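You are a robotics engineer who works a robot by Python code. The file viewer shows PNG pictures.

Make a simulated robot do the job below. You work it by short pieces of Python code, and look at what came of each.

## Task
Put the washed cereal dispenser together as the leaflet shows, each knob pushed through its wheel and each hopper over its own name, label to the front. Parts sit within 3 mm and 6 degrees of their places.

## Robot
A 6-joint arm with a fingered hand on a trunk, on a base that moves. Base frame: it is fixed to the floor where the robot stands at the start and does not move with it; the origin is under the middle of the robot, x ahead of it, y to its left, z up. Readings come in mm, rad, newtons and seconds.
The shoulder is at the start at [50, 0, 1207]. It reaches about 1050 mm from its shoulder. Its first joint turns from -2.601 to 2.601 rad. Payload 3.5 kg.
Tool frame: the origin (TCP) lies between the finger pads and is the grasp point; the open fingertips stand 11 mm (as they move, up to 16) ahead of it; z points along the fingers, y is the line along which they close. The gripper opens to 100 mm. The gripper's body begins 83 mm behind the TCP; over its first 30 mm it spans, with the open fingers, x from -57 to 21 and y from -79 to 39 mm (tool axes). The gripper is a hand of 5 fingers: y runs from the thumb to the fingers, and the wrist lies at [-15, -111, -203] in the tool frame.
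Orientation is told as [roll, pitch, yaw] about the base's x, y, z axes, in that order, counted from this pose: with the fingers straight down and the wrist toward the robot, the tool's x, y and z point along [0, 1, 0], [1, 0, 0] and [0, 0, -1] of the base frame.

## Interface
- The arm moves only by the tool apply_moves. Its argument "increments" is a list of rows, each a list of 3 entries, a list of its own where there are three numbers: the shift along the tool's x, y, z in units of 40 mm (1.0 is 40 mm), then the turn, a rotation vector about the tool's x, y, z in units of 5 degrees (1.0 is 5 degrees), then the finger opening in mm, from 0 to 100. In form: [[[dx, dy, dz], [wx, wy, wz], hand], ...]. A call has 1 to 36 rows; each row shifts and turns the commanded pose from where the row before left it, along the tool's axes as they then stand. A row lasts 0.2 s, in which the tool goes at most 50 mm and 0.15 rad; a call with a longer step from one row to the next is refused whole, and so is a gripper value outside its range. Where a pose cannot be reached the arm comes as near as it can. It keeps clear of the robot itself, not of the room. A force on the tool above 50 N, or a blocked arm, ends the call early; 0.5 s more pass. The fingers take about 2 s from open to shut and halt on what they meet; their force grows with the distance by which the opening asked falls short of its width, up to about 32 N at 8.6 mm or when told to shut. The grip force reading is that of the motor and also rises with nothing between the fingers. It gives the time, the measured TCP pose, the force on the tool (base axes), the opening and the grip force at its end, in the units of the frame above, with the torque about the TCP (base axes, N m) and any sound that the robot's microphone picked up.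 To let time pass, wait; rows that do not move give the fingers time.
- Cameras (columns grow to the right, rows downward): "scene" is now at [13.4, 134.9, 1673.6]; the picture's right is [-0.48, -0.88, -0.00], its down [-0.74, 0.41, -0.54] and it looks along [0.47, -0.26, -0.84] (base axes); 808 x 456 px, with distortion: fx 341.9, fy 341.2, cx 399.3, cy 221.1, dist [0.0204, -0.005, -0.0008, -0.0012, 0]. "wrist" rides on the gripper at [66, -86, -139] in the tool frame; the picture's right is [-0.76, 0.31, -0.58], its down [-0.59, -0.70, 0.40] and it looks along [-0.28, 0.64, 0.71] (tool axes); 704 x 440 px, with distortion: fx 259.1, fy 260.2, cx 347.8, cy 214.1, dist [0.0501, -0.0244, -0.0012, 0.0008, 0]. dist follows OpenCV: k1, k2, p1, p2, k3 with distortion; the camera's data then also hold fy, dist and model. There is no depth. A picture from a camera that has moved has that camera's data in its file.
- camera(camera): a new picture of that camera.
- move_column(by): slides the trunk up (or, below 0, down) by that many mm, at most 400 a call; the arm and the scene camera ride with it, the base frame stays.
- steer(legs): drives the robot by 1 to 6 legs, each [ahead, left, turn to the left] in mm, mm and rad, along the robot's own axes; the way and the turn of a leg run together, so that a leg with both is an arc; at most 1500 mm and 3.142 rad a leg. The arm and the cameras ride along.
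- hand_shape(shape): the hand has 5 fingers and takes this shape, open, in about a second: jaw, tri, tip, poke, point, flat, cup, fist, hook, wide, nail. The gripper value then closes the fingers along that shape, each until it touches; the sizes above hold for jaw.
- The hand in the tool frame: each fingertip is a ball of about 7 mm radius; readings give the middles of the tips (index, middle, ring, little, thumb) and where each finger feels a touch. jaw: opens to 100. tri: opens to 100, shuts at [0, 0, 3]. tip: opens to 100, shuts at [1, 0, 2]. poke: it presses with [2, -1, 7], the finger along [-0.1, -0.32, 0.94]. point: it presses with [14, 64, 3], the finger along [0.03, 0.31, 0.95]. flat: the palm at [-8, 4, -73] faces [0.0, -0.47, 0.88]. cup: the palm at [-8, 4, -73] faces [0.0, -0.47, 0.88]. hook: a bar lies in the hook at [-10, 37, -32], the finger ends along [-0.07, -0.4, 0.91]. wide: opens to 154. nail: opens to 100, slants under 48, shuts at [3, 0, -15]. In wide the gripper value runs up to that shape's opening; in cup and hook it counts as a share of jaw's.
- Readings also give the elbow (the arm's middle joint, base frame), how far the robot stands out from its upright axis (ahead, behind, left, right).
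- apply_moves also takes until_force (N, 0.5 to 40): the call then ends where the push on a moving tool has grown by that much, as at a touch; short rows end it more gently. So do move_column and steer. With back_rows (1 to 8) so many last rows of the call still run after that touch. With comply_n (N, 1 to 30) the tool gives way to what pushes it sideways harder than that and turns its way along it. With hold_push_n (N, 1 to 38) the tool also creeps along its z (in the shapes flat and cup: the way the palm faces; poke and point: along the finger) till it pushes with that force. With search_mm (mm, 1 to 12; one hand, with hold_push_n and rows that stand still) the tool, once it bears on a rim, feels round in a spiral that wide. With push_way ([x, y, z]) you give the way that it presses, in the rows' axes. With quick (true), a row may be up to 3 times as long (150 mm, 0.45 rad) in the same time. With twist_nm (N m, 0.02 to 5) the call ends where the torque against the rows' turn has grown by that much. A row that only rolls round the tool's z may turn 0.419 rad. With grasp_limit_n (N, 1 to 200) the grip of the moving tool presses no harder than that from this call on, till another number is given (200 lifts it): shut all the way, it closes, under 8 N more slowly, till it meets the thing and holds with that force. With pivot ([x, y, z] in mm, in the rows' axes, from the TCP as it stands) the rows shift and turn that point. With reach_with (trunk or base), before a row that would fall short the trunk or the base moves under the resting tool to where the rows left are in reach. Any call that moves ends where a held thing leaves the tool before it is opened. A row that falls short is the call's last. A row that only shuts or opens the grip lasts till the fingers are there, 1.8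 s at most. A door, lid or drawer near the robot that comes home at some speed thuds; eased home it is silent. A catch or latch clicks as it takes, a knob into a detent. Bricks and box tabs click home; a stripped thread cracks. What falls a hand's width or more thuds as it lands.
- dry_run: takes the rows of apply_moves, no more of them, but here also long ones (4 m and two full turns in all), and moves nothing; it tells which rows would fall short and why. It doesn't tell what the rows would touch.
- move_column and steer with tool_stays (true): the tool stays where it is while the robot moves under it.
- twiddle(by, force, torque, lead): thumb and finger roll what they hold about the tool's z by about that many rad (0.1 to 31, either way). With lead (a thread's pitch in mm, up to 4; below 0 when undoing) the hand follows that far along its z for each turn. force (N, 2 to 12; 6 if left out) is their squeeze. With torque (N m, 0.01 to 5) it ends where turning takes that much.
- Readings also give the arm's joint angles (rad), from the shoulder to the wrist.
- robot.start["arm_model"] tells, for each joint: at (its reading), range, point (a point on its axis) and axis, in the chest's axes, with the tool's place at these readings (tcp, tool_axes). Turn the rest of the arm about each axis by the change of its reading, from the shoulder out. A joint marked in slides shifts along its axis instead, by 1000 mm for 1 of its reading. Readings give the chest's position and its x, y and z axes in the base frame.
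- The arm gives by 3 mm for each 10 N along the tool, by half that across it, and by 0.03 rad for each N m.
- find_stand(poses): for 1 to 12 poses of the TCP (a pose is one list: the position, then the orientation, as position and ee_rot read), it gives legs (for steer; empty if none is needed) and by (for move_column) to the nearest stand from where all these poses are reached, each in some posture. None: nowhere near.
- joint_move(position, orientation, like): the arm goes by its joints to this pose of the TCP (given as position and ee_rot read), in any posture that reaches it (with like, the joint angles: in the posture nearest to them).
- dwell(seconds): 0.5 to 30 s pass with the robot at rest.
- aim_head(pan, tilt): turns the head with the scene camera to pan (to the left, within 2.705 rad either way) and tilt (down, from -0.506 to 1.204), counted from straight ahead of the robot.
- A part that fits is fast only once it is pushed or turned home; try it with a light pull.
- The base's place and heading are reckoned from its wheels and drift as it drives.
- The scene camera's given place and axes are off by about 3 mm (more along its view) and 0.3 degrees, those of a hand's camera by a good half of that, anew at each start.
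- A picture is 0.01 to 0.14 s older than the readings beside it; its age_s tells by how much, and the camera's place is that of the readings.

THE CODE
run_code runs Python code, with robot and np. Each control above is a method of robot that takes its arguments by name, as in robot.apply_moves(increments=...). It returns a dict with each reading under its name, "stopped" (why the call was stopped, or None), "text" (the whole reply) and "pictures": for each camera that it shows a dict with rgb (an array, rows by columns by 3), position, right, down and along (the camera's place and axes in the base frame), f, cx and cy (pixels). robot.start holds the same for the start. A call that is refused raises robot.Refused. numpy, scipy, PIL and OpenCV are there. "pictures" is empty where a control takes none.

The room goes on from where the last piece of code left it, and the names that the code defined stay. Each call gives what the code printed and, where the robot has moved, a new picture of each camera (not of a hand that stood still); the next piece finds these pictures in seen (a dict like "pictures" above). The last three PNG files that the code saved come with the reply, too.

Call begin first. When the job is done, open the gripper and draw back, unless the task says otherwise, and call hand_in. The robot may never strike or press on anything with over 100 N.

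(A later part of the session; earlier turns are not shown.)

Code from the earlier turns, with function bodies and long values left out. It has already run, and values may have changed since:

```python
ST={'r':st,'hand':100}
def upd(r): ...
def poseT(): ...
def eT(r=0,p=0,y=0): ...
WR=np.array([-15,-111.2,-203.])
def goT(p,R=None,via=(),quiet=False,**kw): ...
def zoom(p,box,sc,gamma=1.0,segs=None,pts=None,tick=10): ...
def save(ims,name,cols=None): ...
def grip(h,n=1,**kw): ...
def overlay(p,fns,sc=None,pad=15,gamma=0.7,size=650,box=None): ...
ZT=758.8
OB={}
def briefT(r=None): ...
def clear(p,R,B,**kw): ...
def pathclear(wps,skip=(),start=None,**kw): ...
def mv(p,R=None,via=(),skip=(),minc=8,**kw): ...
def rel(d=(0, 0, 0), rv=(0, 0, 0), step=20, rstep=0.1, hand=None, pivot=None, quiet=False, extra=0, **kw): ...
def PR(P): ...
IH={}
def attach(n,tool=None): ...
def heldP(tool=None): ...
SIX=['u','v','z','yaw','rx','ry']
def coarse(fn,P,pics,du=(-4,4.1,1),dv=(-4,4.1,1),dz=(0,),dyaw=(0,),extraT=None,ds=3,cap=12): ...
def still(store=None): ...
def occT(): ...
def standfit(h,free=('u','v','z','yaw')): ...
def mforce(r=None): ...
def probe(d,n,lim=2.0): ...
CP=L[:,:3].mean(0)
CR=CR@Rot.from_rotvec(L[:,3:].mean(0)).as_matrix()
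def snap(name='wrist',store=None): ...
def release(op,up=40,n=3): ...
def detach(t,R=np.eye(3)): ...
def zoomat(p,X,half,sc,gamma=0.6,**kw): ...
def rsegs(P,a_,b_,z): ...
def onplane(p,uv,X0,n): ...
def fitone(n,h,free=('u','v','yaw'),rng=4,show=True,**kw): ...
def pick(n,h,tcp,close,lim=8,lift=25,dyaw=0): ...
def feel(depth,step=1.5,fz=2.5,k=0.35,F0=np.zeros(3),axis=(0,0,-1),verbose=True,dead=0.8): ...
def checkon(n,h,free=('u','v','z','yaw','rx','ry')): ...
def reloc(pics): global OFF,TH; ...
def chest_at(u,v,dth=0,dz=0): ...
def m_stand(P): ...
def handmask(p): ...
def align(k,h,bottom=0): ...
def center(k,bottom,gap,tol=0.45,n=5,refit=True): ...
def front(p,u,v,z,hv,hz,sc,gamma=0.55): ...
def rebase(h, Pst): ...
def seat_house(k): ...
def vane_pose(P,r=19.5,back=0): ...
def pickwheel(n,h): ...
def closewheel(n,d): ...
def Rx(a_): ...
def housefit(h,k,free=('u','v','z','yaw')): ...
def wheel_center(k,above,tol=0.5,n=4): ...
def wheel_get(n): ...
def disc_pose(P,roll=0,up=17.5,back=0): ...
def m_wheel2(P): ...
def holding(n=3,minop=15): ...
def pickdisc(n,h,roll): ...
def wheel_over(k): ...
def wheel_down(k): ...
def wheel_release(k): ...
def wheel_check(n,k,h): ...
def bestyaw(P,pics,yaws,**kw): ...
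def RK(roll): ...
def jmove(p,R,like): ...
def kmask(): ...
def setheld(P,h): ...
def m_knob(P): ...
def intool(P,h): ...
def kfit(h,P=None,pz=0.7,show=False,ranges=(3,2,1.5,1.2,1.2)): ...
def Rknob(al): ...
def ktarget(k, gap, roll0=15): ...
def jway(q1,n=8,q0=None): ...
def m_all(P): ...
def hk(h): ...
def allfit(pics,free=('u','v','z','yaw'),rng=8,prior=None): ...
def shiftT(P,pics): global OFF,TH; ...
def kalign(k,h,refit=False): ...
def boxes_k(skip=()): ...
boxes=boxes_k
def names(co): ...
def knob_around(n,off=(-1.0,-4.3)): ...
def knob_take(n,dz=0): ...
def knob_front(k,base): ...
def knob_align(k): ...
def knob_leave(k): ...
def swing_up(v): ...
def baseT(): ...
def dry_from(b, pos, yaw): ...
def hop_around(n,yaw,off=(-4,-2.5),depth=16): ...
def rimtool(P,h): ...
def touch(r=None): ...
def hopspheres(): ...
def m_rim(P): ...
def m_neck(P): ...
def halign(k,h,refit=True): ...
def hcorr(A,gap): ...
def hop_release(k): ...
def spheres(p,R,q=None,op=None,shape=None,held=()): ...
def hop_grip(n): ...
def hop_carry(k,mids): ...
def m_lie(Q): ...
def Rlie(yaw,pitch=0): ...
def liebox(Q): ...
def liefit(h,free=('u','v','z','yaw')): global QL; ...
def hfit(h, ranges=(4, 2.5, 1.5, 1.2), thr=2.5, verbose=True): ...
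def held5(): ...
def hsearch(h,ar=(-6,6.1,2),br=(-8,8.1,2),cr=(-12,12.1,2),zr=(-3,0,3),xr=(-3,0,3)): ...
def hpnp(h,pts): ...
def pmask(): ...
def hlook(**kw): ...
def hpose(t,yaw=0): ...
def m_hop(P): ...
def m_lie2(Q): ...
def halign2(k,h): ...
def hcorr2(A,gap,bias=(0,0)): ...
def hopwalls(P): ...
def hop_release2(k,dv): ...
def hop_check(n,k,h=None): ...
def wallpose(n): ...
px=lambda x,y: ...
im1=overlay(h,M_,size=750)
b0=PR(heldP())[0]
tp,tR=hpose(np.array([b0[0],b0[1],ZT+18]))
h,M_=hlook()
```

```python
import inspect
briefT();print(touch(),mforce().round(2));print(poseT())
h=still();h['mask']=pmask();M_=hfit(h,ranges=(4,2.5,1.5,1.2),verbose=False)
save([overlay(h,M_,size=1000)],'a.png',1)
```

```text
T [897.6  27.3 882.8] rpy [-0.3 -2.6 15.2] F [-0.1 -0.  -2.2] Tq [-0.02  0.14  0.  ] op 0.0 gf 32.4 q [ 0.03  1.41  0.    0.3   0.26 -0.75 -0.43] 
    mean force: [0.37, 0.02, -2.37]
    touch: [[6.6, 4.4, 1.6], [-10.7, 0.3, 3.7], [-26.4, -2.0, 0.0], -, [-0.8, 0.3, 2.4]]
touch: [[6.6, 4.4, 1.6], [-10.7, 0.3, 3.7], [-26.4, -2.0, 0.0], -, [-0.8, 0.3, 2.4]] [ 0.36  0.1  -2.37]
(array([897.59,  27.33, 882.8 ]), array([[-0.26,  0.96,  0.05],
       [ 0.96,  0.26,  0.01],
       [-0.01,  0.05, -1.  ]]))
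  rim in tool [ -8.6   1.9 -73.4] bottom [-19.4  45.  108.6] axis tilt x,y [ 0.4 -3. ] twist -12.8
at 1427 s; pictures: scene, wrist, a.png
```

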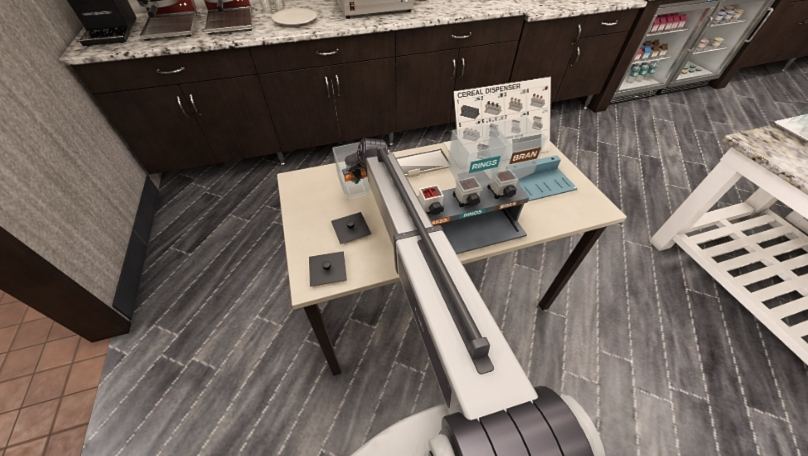

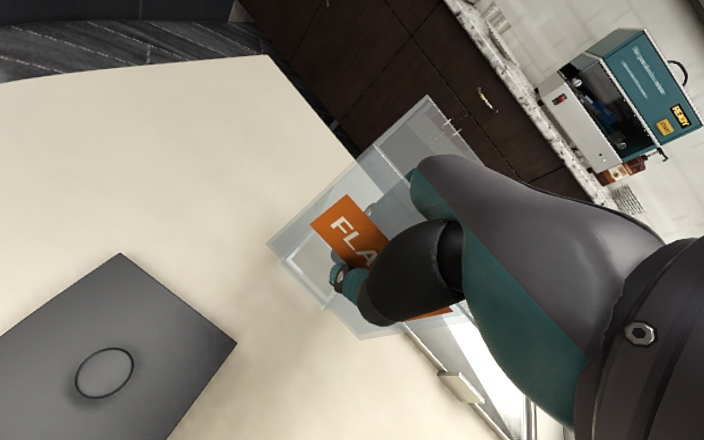

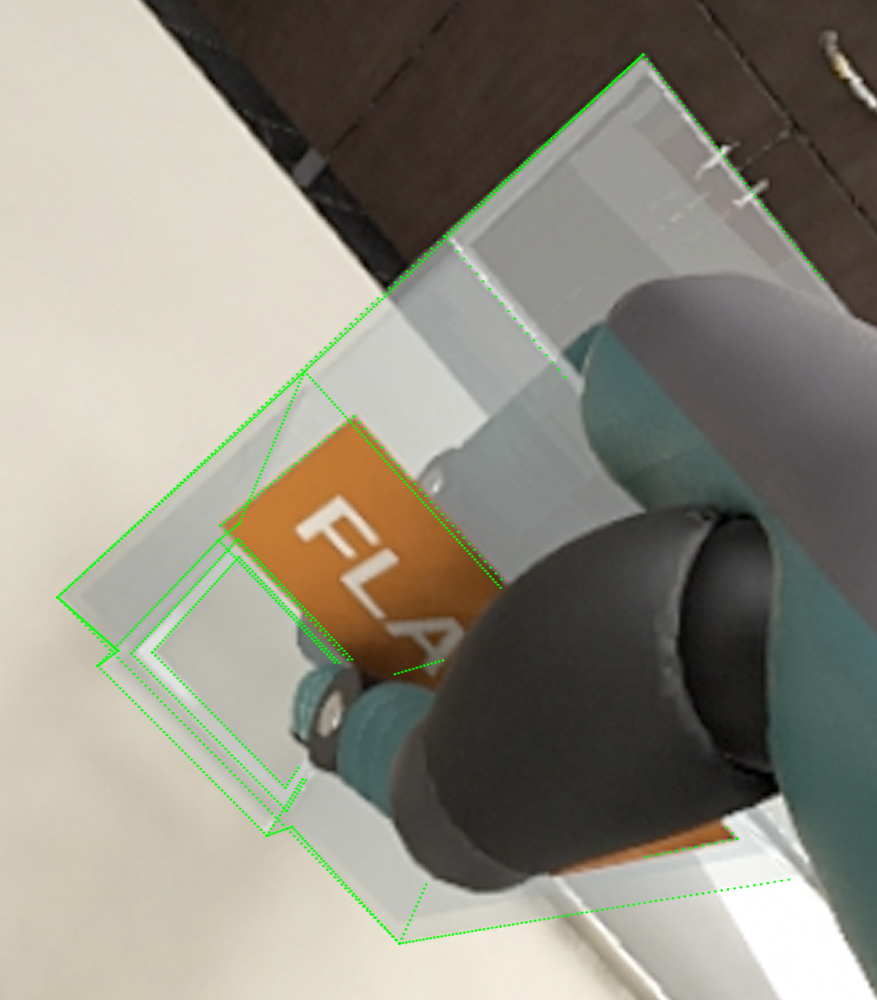

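```python
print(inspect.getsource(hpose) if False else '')
ST['held']=hopspheres()
print({k:round(float(v),1) for k,v in heldP().items() if k in SIX})
print(hpose([950,25,830],0))
print(list(OB.keys()))
rel((0,0,25),step=8);held5()
rel((0,0,30),step=10);held5()
h,M_=hlook();save([overlay(h,M_,size=800)],'a.png',1)
```

```text
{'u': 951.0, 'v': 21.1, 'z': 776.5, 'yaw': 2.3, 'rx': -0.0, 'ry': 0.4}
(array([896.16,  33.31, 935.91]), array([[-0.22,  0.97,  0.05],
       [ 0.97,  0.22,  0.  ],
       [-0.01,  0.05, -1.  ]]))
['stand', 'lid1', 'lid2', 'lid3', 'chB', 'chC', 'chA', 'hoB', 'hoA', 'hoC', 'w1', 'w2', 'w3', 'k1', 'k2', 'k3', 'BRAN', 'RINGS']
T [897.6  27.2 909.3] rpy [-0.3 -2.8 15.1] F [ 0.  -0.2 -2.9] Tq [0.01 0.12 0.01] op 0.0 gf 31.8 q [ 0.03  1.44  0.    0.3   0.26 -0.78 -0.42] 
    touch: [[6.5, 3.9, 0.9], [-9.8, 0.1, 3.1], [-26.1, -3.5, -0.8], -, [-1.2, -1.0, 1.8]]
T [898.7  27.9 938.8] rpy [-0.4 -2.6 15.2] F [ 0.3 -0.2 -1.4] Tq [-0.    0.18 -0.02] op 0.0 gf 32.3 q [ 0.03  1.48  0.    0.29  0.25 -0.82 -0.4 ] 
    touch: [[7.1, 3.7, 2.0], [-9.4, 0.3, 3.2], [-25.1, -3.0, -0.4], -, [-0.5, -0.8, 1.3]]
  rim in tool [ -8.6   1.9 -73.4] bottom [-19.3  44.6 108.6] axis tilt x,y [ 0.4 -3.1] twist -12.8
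at 1430 s; pictures: scene, wrist, a.png
```

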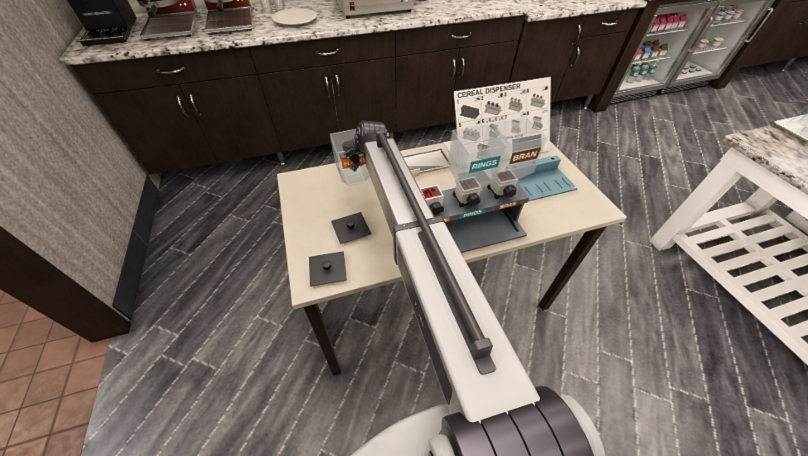

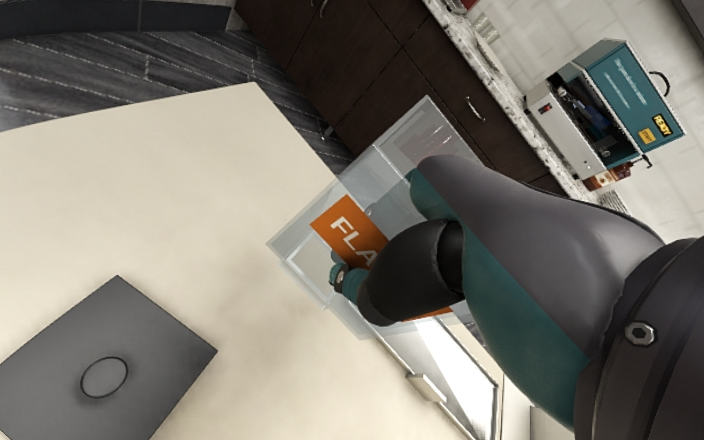

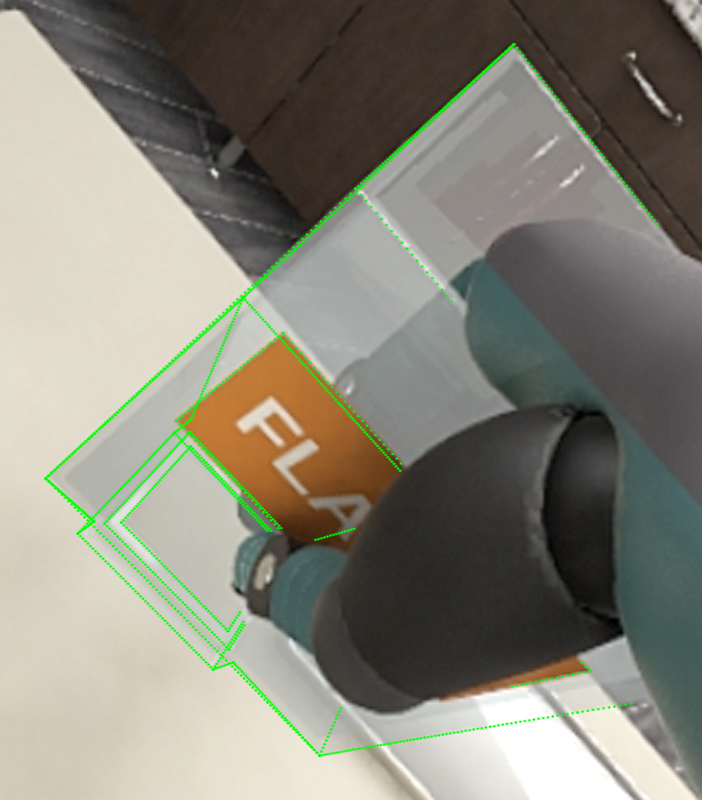

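```python
for b in ([900,10,900],[840,0,1000],[740,-70,1000]):
    p,R=hpose(b,0);print(pathclear([(p,R)],(),held=ST['held']))
    mv(p,R,step=14,quiet=True);held5()
briefT()
h,M_=hlook();save([overlay(h,M_,size=800)],'a.png',1)
```

```text
(80.0, 'table', [0.0, 72.0, 101.0], [892.0, 27.0, 947.0])
(126.4, 'standback', [-54.0, -7.0, 44.0], [840.0, 17.0, 1015.0])
(51.9, 'hoA', [-39.0, 18.0, 98.0], [686.0, -62.0, 1106.0])
T [ 683.9  -62.1 1106.9] rpy [-0.6 -2.8 12.8] F [ 0.2 -0.2 -3. ] Tq [-0.01  0.13 -0.02] op 0.0 gf 32.1 q [ 0.19  1.74  0.    0.09  0.28 -1.1  -0.46] 
    touch: [[6.6, 3.8, 1.8], [-10.8, 0.2, 3.1], [-28.0, -3.2, -0.1], -, [-0.9, -0.4, 2.7]]
  rim in tool [ -8.4   2.4 -73.2] bottom [-18.4  43.8 109.3] axis tilt x,y [ 0.5 -3.6] twist -12.1
at 1436 s; pictures: scene, wrist, a.png
```

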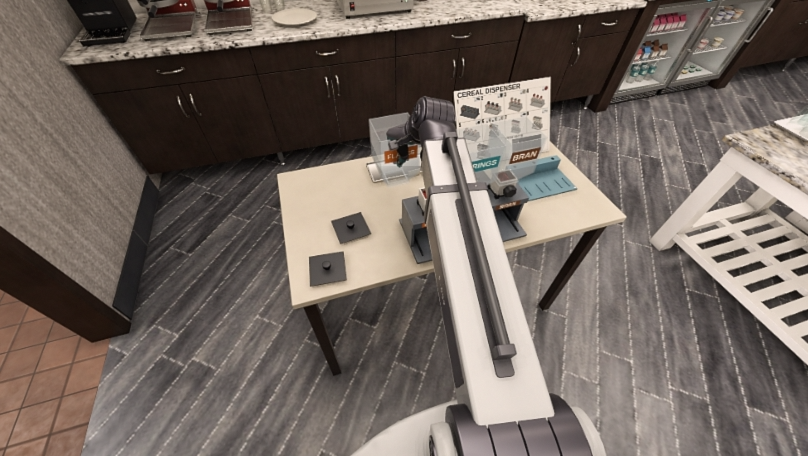

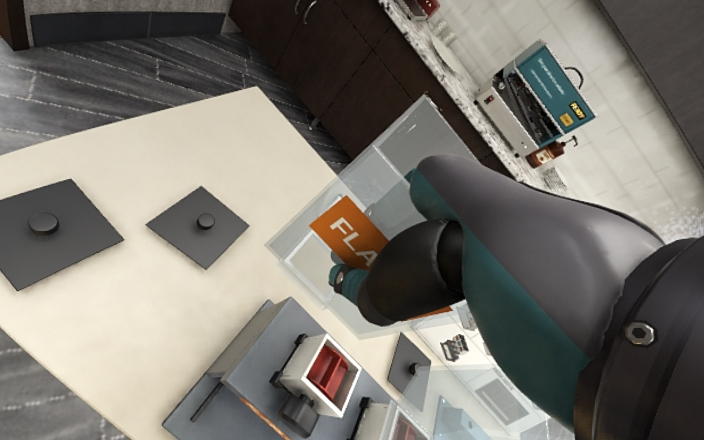

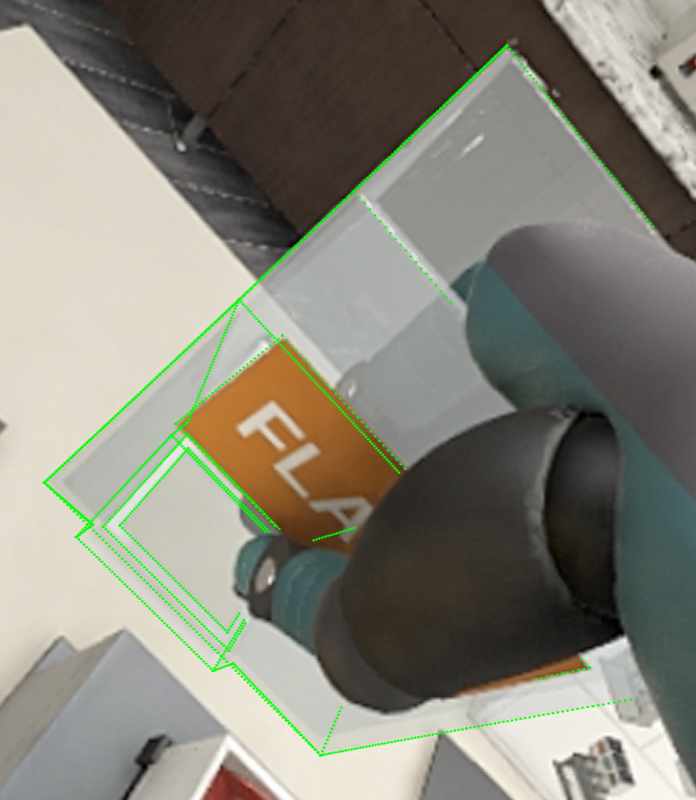

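```python
ST['held']=hopspheres()
for b in ([690,-120,996],[686.2,-150,988]):
    p,R=hpose(b,0);print(pathclear([(p,R)],(),held=ST['held']))
    mv(p,R,step=10,quiet=True);held5()
briefT()
h=still();A=halign2(1,h);save([A['im'],A['raw']],'a.png',2)
```

```text
(30.0, 'hoA', [-38.0, 18.0, 99.0], [637.0, -112.0, 1102.0])
(22.0, 'hoA', [-38.0, 18.0, 99.0], [633.0, -142.0, 1094.0])
T [ 633.4 -142.  1094.4] rpy [-0.4 -3.5 12.2] F [ 0.2  0.2 -1.7] Tq [-0.01  0.12 -0.01] op 0.0 gf 32.5 q [ 0.36  1.72  0.    0.06  0.39 -1.13 -0.63] 
    touch: [[6.9, 4.5, 1.1], [-9.6, 0.3, 2.6], [-26.6, -3.0, -0.1], -, [-0.8, -0.2, 2.9]]
  rim in tool [ -8.6   2.4 -73.1] bottom [-18.8  43.7 109.4] axis tilt x,y [ 0.4 -3.6] twist -12.2
{'u': 685.2, 'v': -293.3, 'z': 899.5, 'yaw': -0.0} n 758 med 0.28 in 0.76
house vs stand 0.3 0.1 | to go [ -1.4 -17.9 -22.5] yaw 0.0 tilt -0.1 0.1
at 1440 s; pictures: scene, wrist, a.png
```

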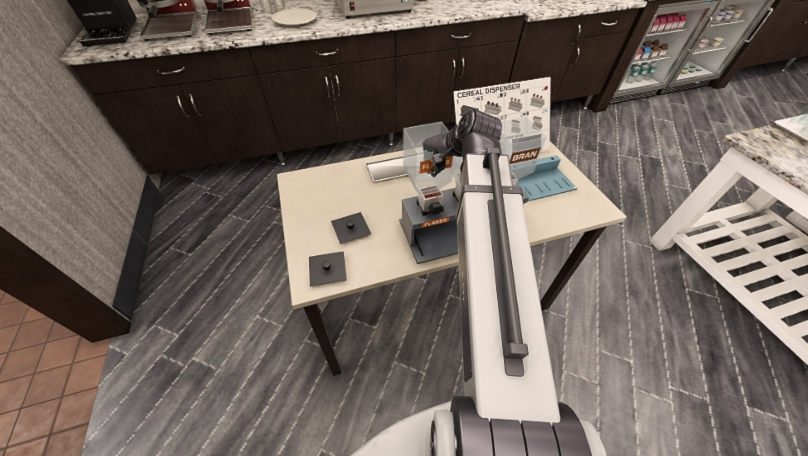

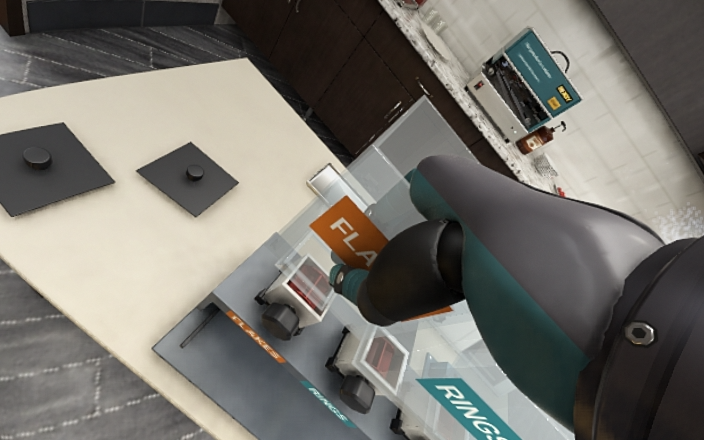

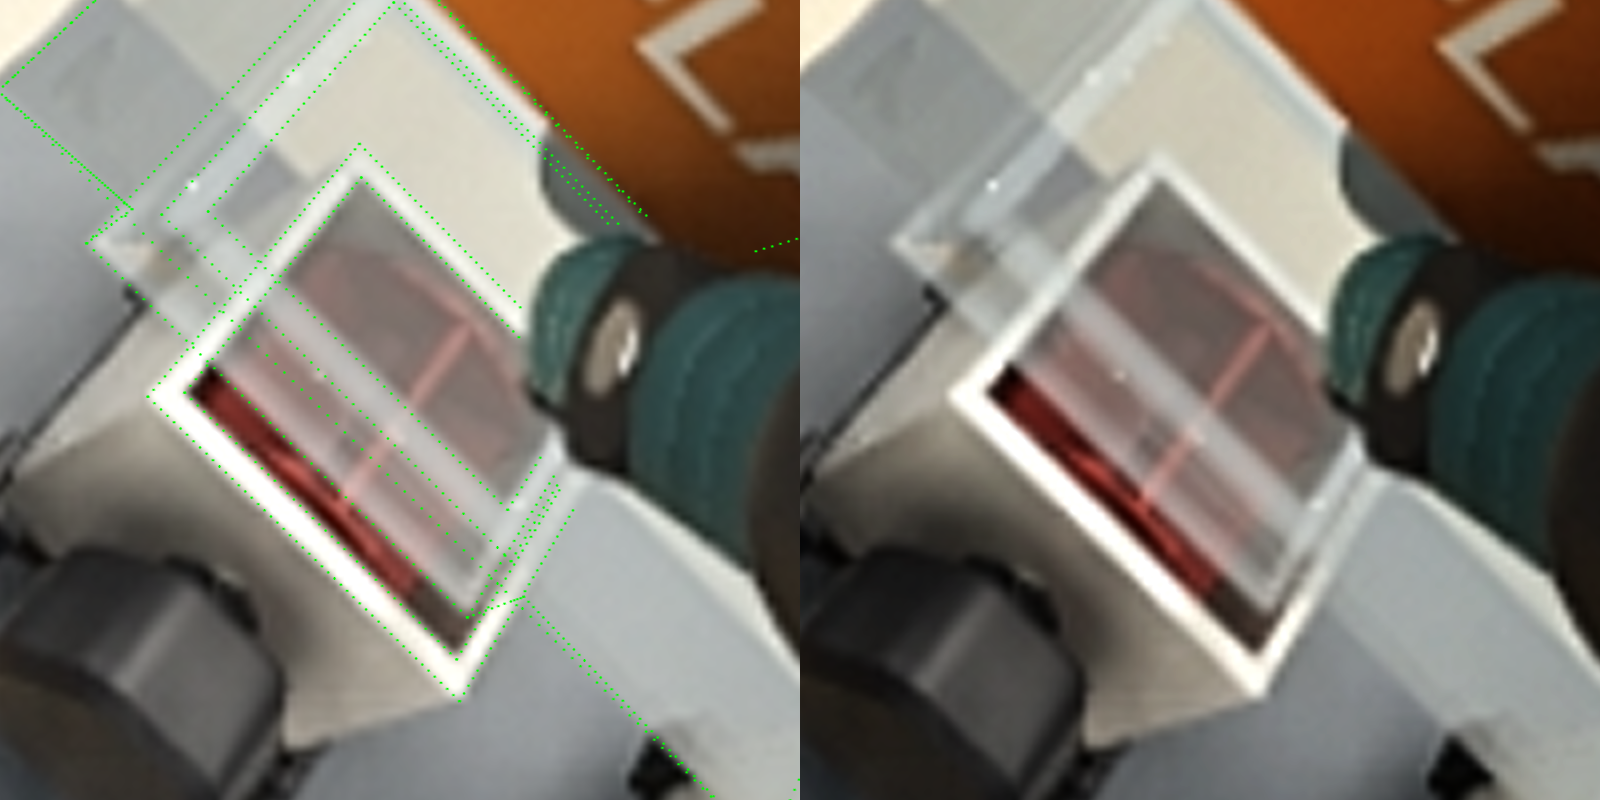

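```python
hcorr2(A,11);held5()
h=still();A=halign2(1,h);print(mforce().round(2))
hcorr2(A,6);held5()
h=still();A=halign2(1,h);save([A['im'],A['raw']],'a.png',2);print(mforce().round(2))
```

```text
rim in tool [ -8.7   2.4 -73.2] bottom [-18.6  43.4 109.3] axis tilt x,y [ 0.5 -3.7] twist -12.2
{'u': 686.2, 'v': -292.6, 'z': 899.8, 'yaw': -0.1} n 764 med 0.25 in 0.78
house vs stand 0.2 0.0 | to go [  0.8  -0.1 -11.2] yaw -0.0 tilt 0.0 0.2
[ 0.06  0.37 -2.26]
  rim in tool [ -8.7   2.5 -73.1] bottom [-18.6  43.5 109.4] axis tilt x,y [ 0.5 -3.7] twist -12.2
{'u': 686.4, 'v': -293.4, 'z': 899.0, 'yaw': -0.0} n 733 med 0.25 in 0.76
house vs stand 0.2 0.0 | to go [-0.5  0.1 -6.7] yaw -0.1 tilt 0.1 0.3
[-0.01 -0.58 -2.67]
at 1443 s; pictures: scene, wrist, a.png
```

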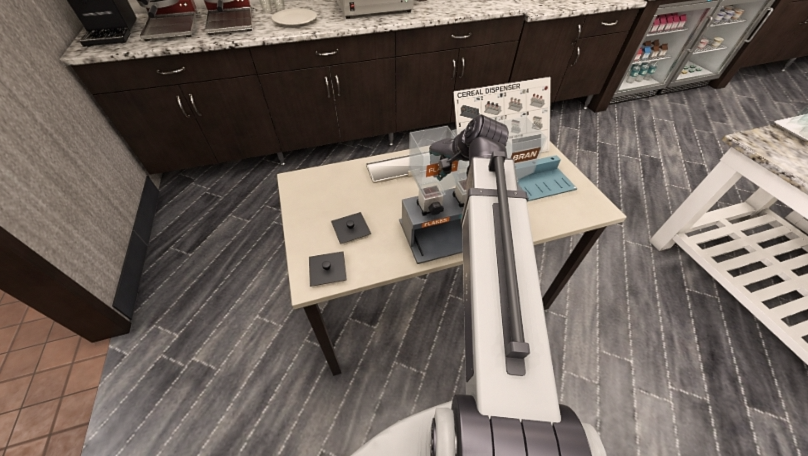

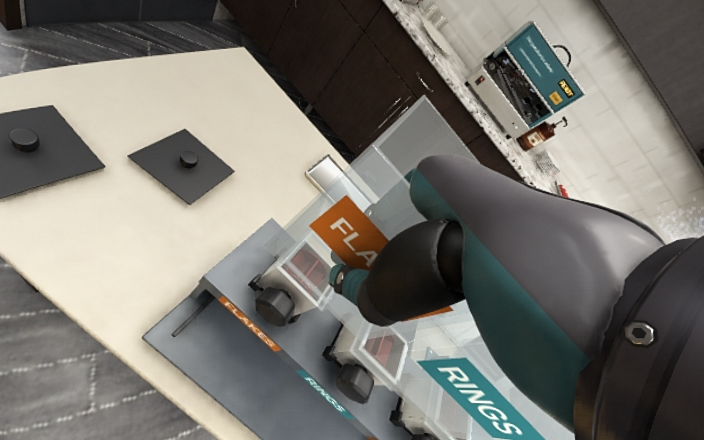

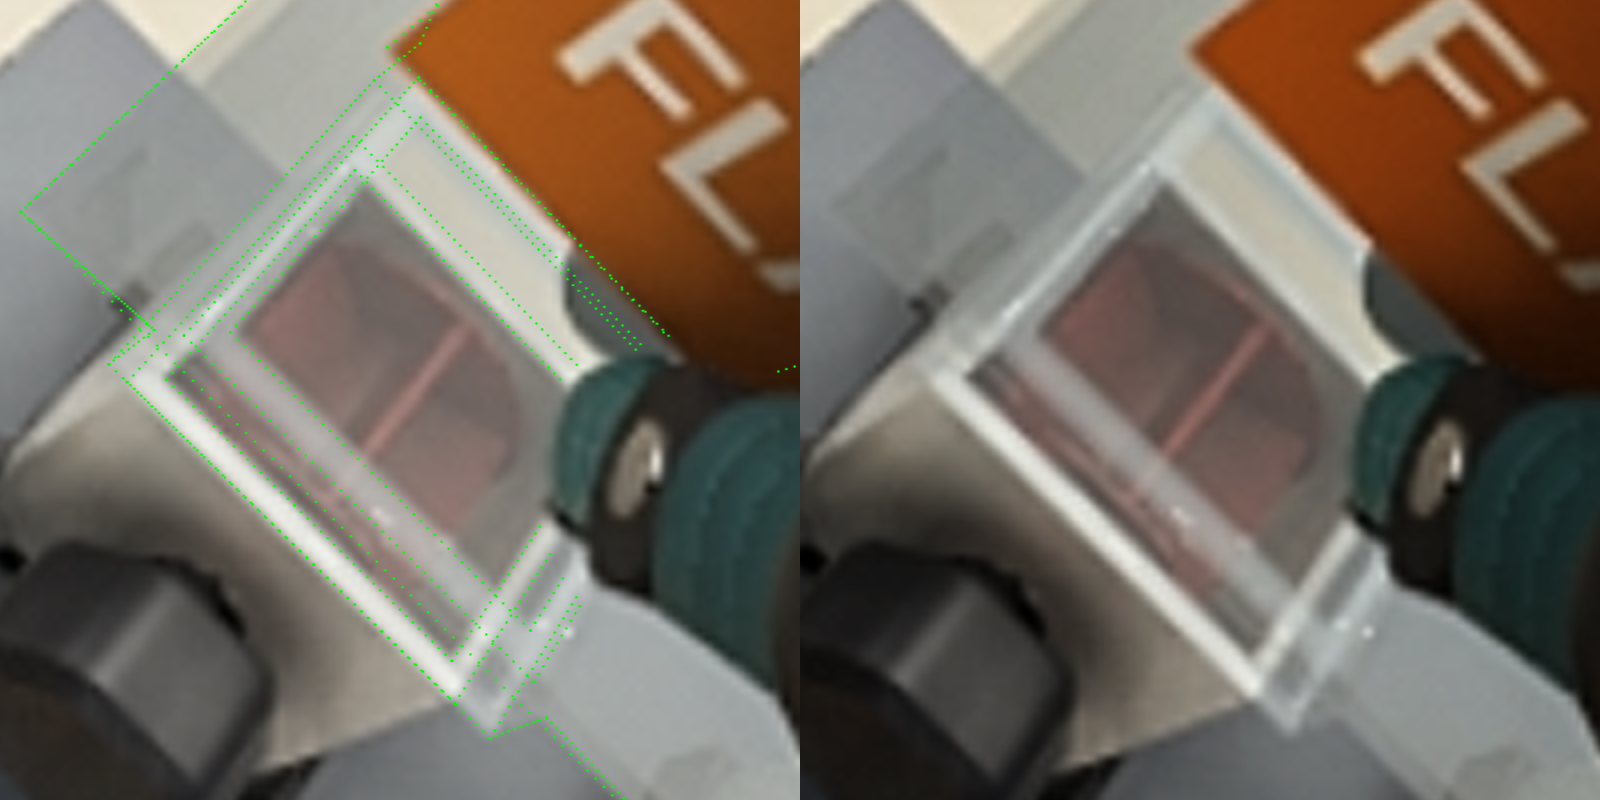

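```python
hcorr2(A,2.8);held5()
h=still();A=halign2(1,h);print(mforce().round(2))
if np.abs(A['d'][:2]).max()>0.7:
    hcorr2(A,2.2);h=still();A=halign2(1,h)
if np.abs(A['d'][:2]).max()<=0.8:
    print(feel(8,step=0.7,fz=0.9,F0=np.array([0,0,-2.45]),dead=0.7))
h=still();A=halign2(1,h);save([A['im'],A['raw']],'a.png',2);print(mforce().round(2))
```

```text
rim in tool [ -8.7   2.5 -73.1] bottom [-18.6  43.6 109.4] axis tilt x,y [ 0.5 -3.7] twist -12.2
{'u': 686.6, 'v': -292.3, 'z': 900.7, 'yaw': 0.0} n 719 med 0.28 in 0.74
house vs stand 0.3 -0.2 | to go [-0.1 -0.3 -2.8] yaw -0.0 tilt 0.1 0.2
[ 0.02 -0.28 -2.63]
0.7 [ 633.4 -160.6 1073.3] F [-0.   0.2 -0. ] Tq [ 0.04  0.12 -0.01] op 0.0 
1.4 [ 633.4 -159.6 1071.6] F [-0.   0.5 -0.2] Tq [-0.    0.15  0.  ] op 0.0 
2.1 [ 634.5 -160.9 1069.7] F [0.1 0.2 0. ] Tq [0.   0.13 0.  ] op 0.0 
2.8 [ 632.7 -159.9 1069.9] F [-0.1 -0.2 -0.2] Tq [ 0.04  0.11 -0.04] op 0.0 
3.5 [ 632.7 -159.9 1069.9] F [ 0.   0.1 -0.1] Tq [ 0.04  0.1  -0.01] op 0.0 
4.2 [ 633.3 -160.4 1069.1] F [ 0.4  0.3 -0.1] Tq [0.02 0.14 0.  ] op 0.0 
4.9 [ 633.6 -160.8 1069.7] F [-0.2 -0.5 -0.2] Tq [0.06 0.15 0.02] op 0.0 
5.6 [ 633.7 -159.6 1069.3] F [-0.1  0.2 -0.2] Tq [0.02 0.14 0.01] op 0.0 
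6.3 [ 633.6 -160.7 1068.6] F [ 0.1  0.  -0.1] Tq [0.05 0.14 0.02] op 0.0 
7.0 [ 633.5 -159.  1067.2] F [ 0.2  0.1 -0. ] Tq [ 0.03  0.15 -0.01] op 0.0 
7.7 [ 633.2 -159.3 1066.1] F [ 0.1 -0.3 -0.2] Tq [ 0.03  0.17 -0.01] op 0.0 
8.0 [ 633.2 -159.4 1066.1] F [-0.1  0.2 -0.2] Tq [-0.01  0.14  0.01] op 0.0 
(8.0, True)
  rim in tool [ -8.6   2.7 -72.9] bottom [-18.1  43.3 109.7] axis tilt x,y [ 0.6 -3.8] twist -12.2
{'u': 686.9, 'v': -292.3, 'z': 899.9, 'yaw': 0.1} n 739 med 0.33 in 0.76
house vs stand 0.4 0.1 | to go [-0.3 -0.3  6.1] yaw 0.1 tilt 0.2 0.2
[ 0.06  0.21 -2.66]
at 1458 s; pictures: scene, wrist, a.png
```

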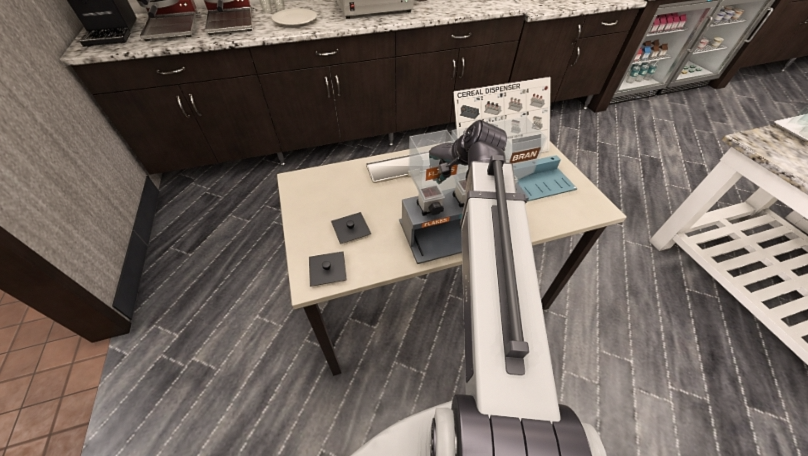

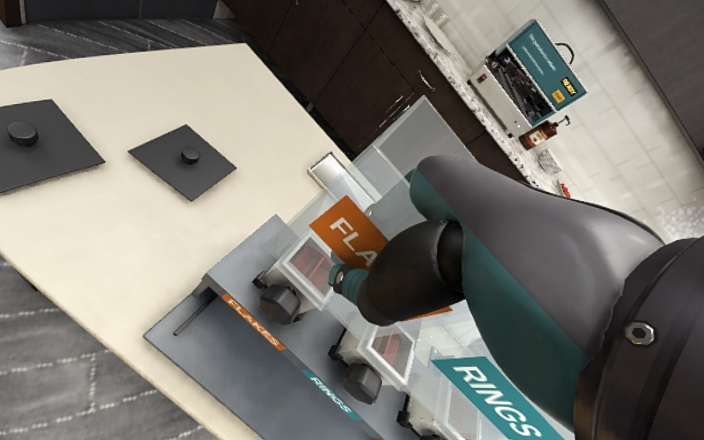

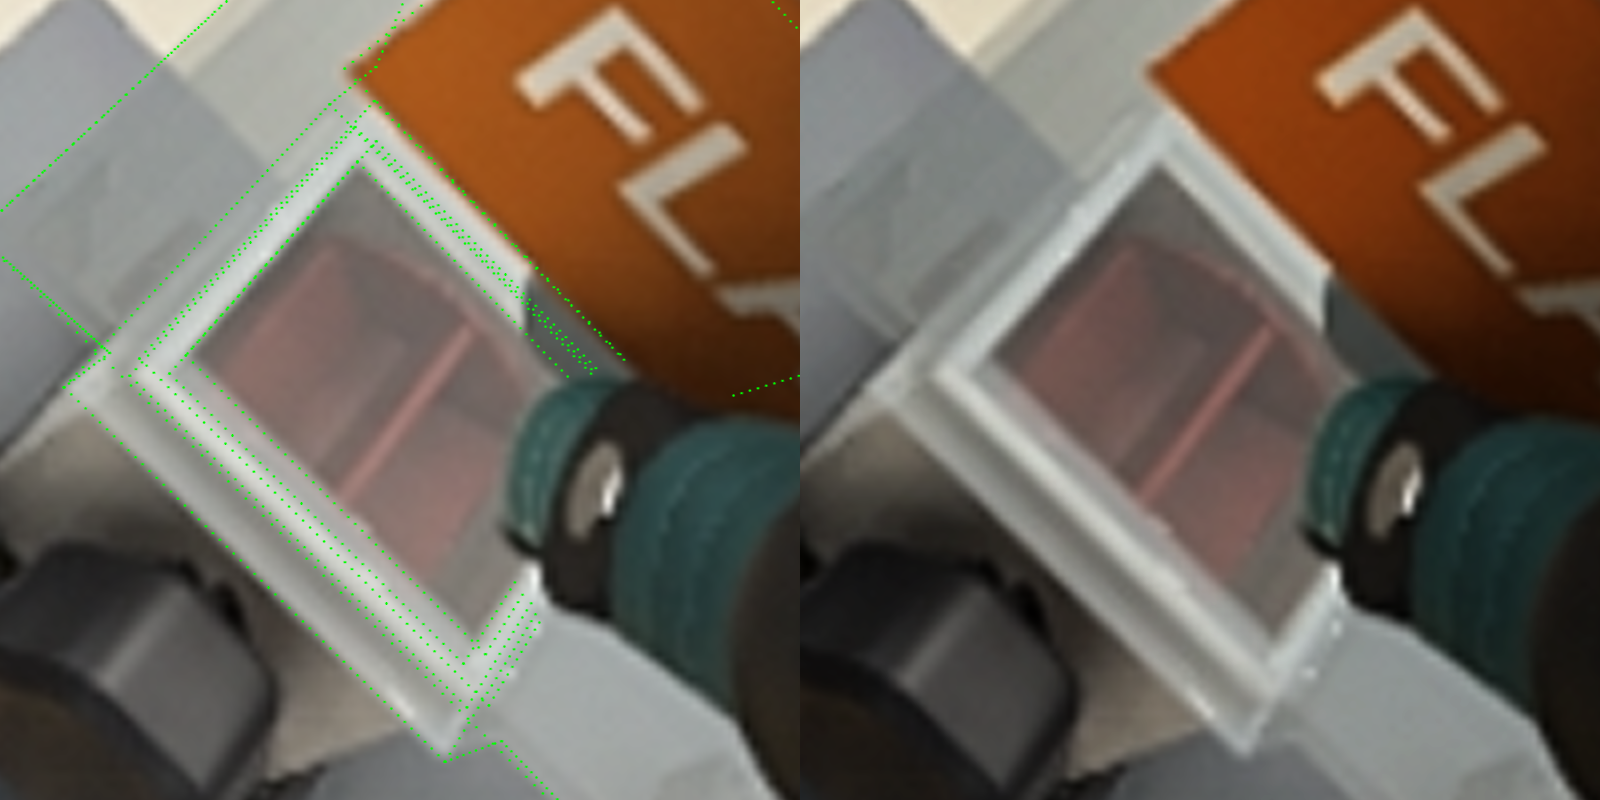

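```python
print(feel(9,step=0.7,fz=1.8,F0=np.array([0,0,-2.5]),dead=0.7))
h=still();A=halign2(1,h);save([A['im'],A['raw']],'a.png',2);print(mforce().round(2))
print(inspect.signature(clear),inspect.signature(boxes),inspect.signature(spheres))
```

```text
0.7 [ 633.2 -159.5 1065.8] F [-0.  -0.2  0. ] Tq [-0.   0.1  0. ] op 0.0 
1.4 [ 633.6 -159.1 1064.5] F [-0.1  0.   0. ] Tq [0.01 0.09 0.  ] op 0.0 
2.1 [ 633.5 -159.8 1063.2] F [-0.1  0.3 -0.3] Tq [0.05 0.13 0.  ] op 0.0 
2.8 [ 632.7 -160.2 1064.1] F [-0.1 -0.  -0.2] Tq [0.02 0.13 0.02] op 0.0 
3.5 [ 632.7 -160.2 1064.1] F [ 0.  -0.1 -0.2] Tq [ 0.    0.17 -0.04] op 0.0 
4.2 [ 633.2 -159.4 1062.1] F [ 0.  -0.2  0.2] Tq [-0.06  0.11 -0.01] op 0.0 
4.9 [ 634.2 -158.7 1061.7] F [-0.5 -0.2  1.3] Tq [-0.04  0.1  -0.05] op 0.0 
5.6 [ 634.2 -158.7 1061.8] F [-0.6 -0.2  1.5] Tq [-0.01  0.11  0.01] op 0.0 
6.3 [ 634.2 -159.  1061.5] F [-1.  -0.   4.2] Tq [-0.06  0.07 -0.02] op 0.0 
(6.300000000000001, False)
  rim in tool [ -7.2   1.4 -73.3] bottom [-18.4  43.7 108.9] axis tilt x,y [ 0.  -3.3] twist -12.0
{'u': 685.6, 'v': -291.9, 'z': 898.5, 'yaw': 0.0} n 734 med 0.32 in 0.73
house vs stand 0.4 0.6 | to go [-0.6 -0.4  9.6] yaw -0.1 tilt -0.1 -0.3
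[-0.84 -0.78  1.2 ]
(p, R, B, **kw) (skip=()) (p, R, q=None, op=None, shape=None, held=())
at 1469 s; pictures: scene, wrist, a.png
```

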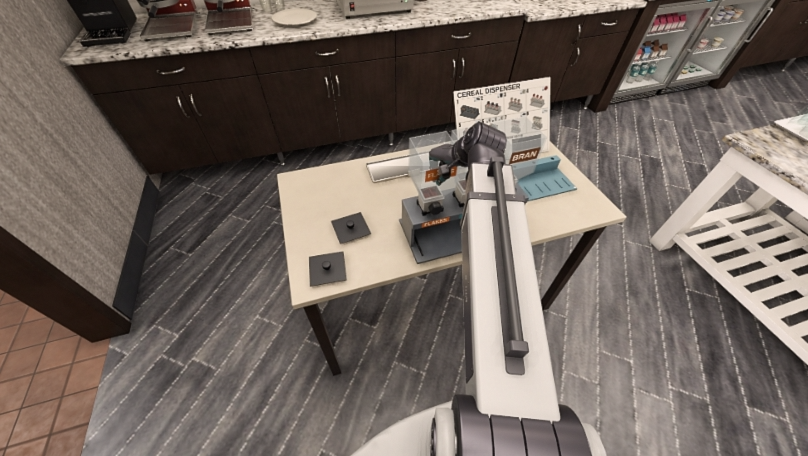

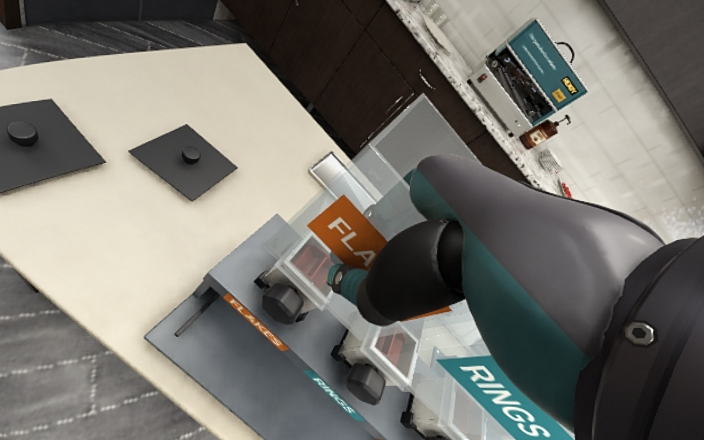

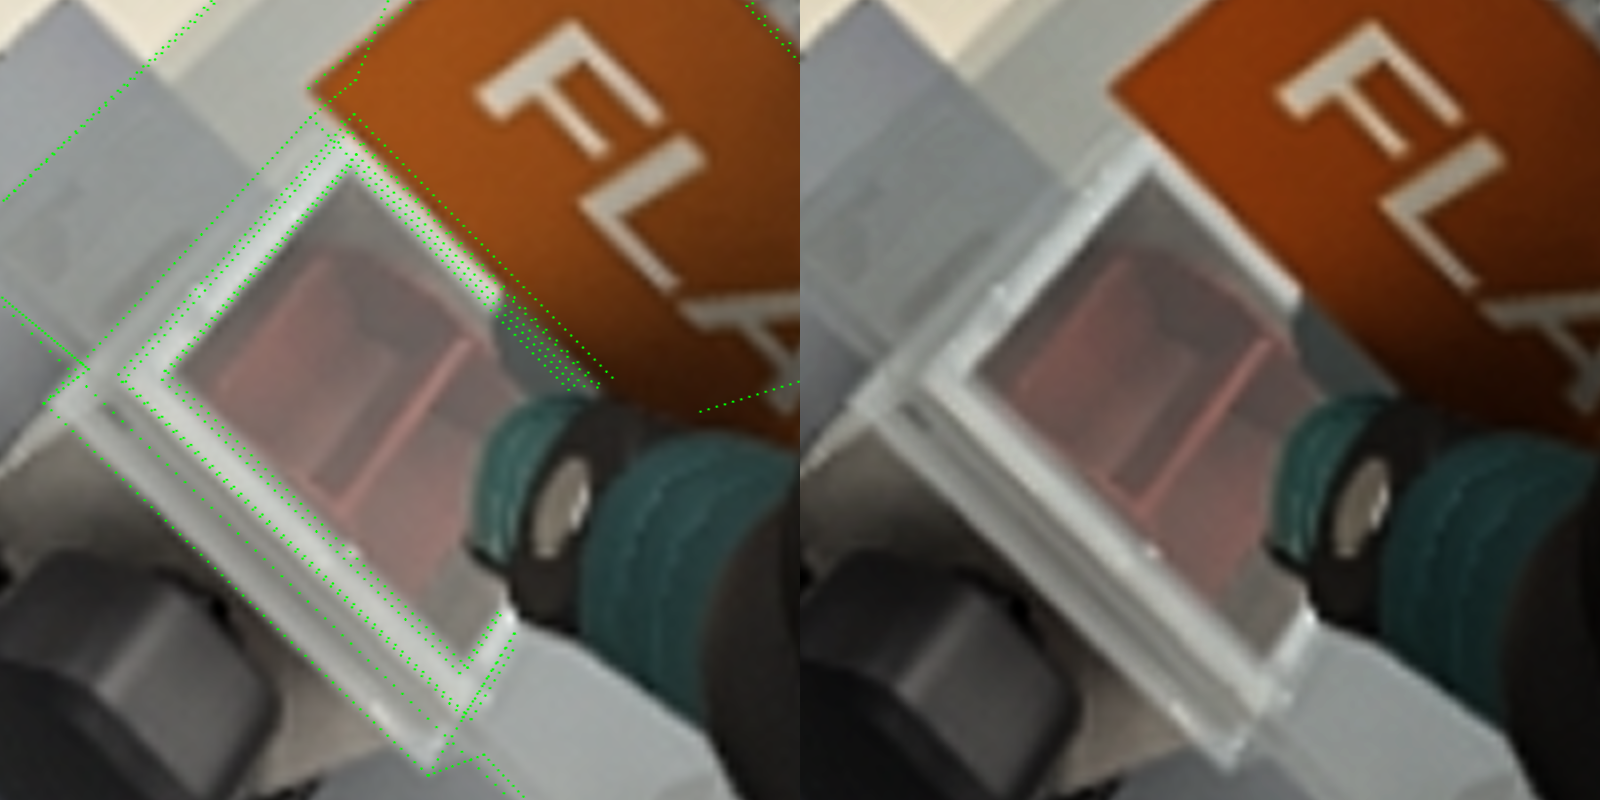

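```python
p,R=poseT();P=A['P']
for dv in (0,3,6):
  for dz in (0,10,30,60,90):
    out=[]
    for w in hopwalls(P):
        c=clear(p+np.array([0,dv*min(1,dz/10),dz]),R,[w],op=28);out.append((w[0],round(c[0],1)))
    print(dv,dz,out)
```

```text
0 0 [('front', -0.6), ('back', 57.2), ('left', 19.5), ('right', 8.2)]
0 10 [('front', 9.3), ('back', 57.2), ('left', 21.4), ('right', 12.4)]
0 30 [('front', 10.4), ('back', 57.2), ('left', 23.0), ('right', 12.6)]
0 60 [('front', 10.4), ('back', 63.2), ('left', 25.9), ('right', 13.9)]
0 90 [('front', 14.8), ('back', 71.2), ('left', 30.9), ('right', 31.9)]
3 0 [('front', -0.6), ('back', 57.2), ('left', 19.5), ('right', 8.2)]
3 10 [('front', 9.3), ('back', 57.2), ('left', 18.6), ('right', 15.2)]
3 30 [('front', 10.4), ('back', 57.2), ('left', 20.0), ('right', 15.6)]
3 60 [('front', 10.4), ('back', 63.2), ('left', 22.9), ('right', 16.9)]
3 90 [('front', 14.8), ('back', 71.2), ('left', 28.2), ('right', 34.3)]
6 0 [('front', -0.6), ('back', 57.2), ('left', 19.5), ('right', 8.2)]
6 10 [('front', 9.3), ('back', 57.2), ('left', 15.8), ('right', 17.9)]
6 30 [('front', 10.4), ('back', 57.2), ('left', 17.0), ('right', 18.6)]
6 60 [('front', 10.4), ('back', 63.2), ('left', 19.9), ('right', 19.8)]
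6 90 [('front', 14.8), ('back', 71.2), ('left', 25.6), ('right', 36.1)]
at 1469 s; pictures: none, as the robot has not moved
```

```python
h=hop_release2(1,3);briefT()
```

```text
F [-0.8 -0.1  1.4]
5 5.6 no touch [-0.2  0.2  1.4]
10 9.3 no touch [ 0.2 -0.1  0.3]
18 17.4 no touch [ 0.4 -0.1  0.7]
28 28.0 no touch [ 0.4 -0.   0.3]
no touch [ 0.2 -0.4  0.2] None
no touch [-0.2  0.3  0.6] None
no touch [ 0.1  0.1 -0.1] None
no touch [-0.2  0.2  0.2] None
{'u': 685.5, 'v': -292.6, 'z': 900.2, 'yaw': 0.1} n 774 med 0.38 in 0.68
{'u': 686.7, 'v': -166.7, 'z': 955.0, 'yaw': 0.2, 'rx': 0.1, 'ry': 0.0} n 526 med 0.17 in 0.9
FLAKES vs slot [ 1.4  0.9 -0.2]
T [ 633.7 -155.9 1160.1] rpy [-0.1 -3.8 12.3] F [-0.4 -1.2  0.2] Tq [-0.02 -0.   -0.01] op 28.0 gf 0.1 q [ 0.38  1.83  0.    0.08  0.4  -1.24 -0.61] 
    mean force: [0.03, 0.2, 0.03]
at 1482 s; pictures: scene, wrist, a.png
```

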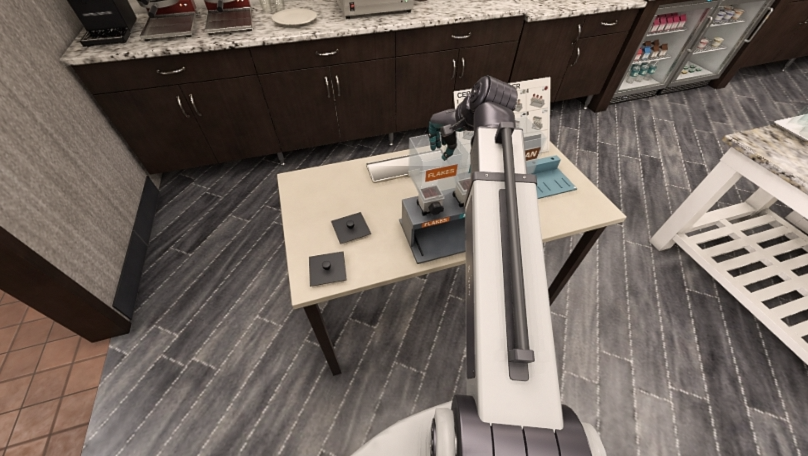

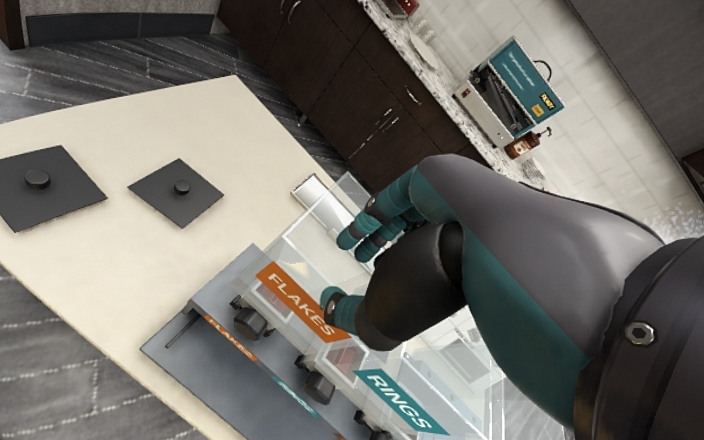

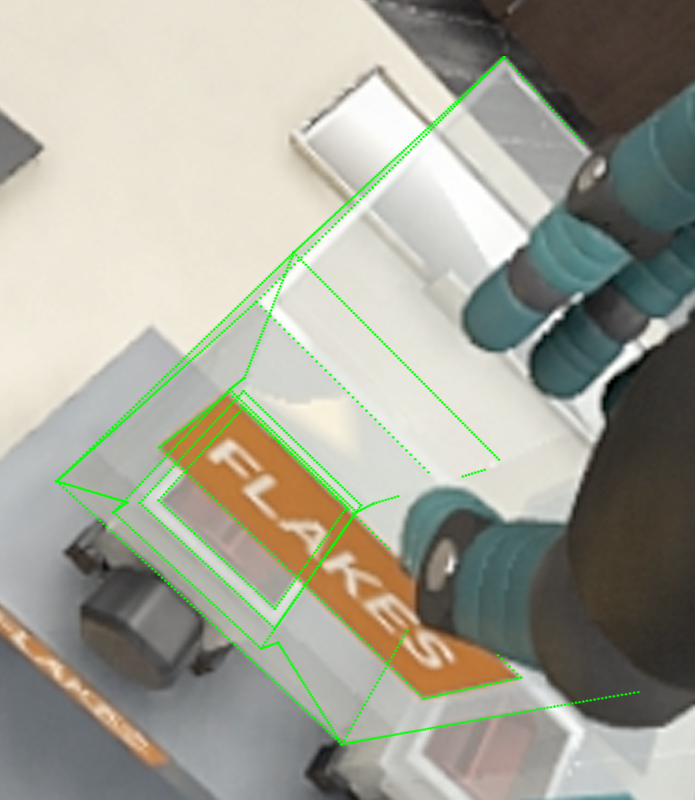

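```python
rel((0,0,35),step=15,quiet=True)
mv((600,60,1190),eT(0,0,0),quiet=True);briefT()
def camfor(p,R): return np.array(p)+R@CP
print(CP,CR.round(2))
for p,e in [((470,170,690),(0,-15,20)),((480,170,700),(0,-25,20)),((480,200,720),(0,-35,20))]:
    R=eT(*e);c=camfor(p,R);X=np.array([600,185,765.])-c;x=R.T@X
    cr=np.array([-0.76,0.31,-0.58]),np.array([-0.59,-0.70,0.40]),np.array([-0.28,0.64,0.71])
    print(p,e,'cam',c.round(0),'px',round(348+259*x@cr[0]/(x@cr[2])),round(214+260*x@cr[1]/(x@cr[2])),clear(p,R,boxes(),op=28), (np.array(p)+R@WR).round(0))
```

```text
T [ 601.2   57.3 1188.9] rpy [-0.3  0.2  0.1] F [0.1 0.  0. ] Tq [-0.   -0.04  0.  ] op 28.0 gf 0.1 q [-0.08  1.94  0.    0.03 -0.05 -1.3   0.08] 
[  67.4   -86.19 -137.07] [[-0.76 -0.59 -0.28]
 [ 0.31 -0.7   0.64]
 [-0.58  0.4   0.71]]
(470, 170, 690) (0, -15, 20) cam [335. 193. 800.] px 442 146 (41.4, 'table', [-44.0, 30.0, -40.0]) [325. 101. 857.]
(480, 170, 700) (0, -25, 20) cam [329. 187. 788.] px 414 166 (38.1, 'table', [-28.0, 21.0, 3.0]) [310.  92. 837.]
(480, 200, 720) (0, -35, 20) cam [317. 212. 783.] px 405 211 (37.8, 'table', [-28.0, 21.0, 3.0]) [290. 115. 823.]
at 1485 s; pictures: scene, wrist
```

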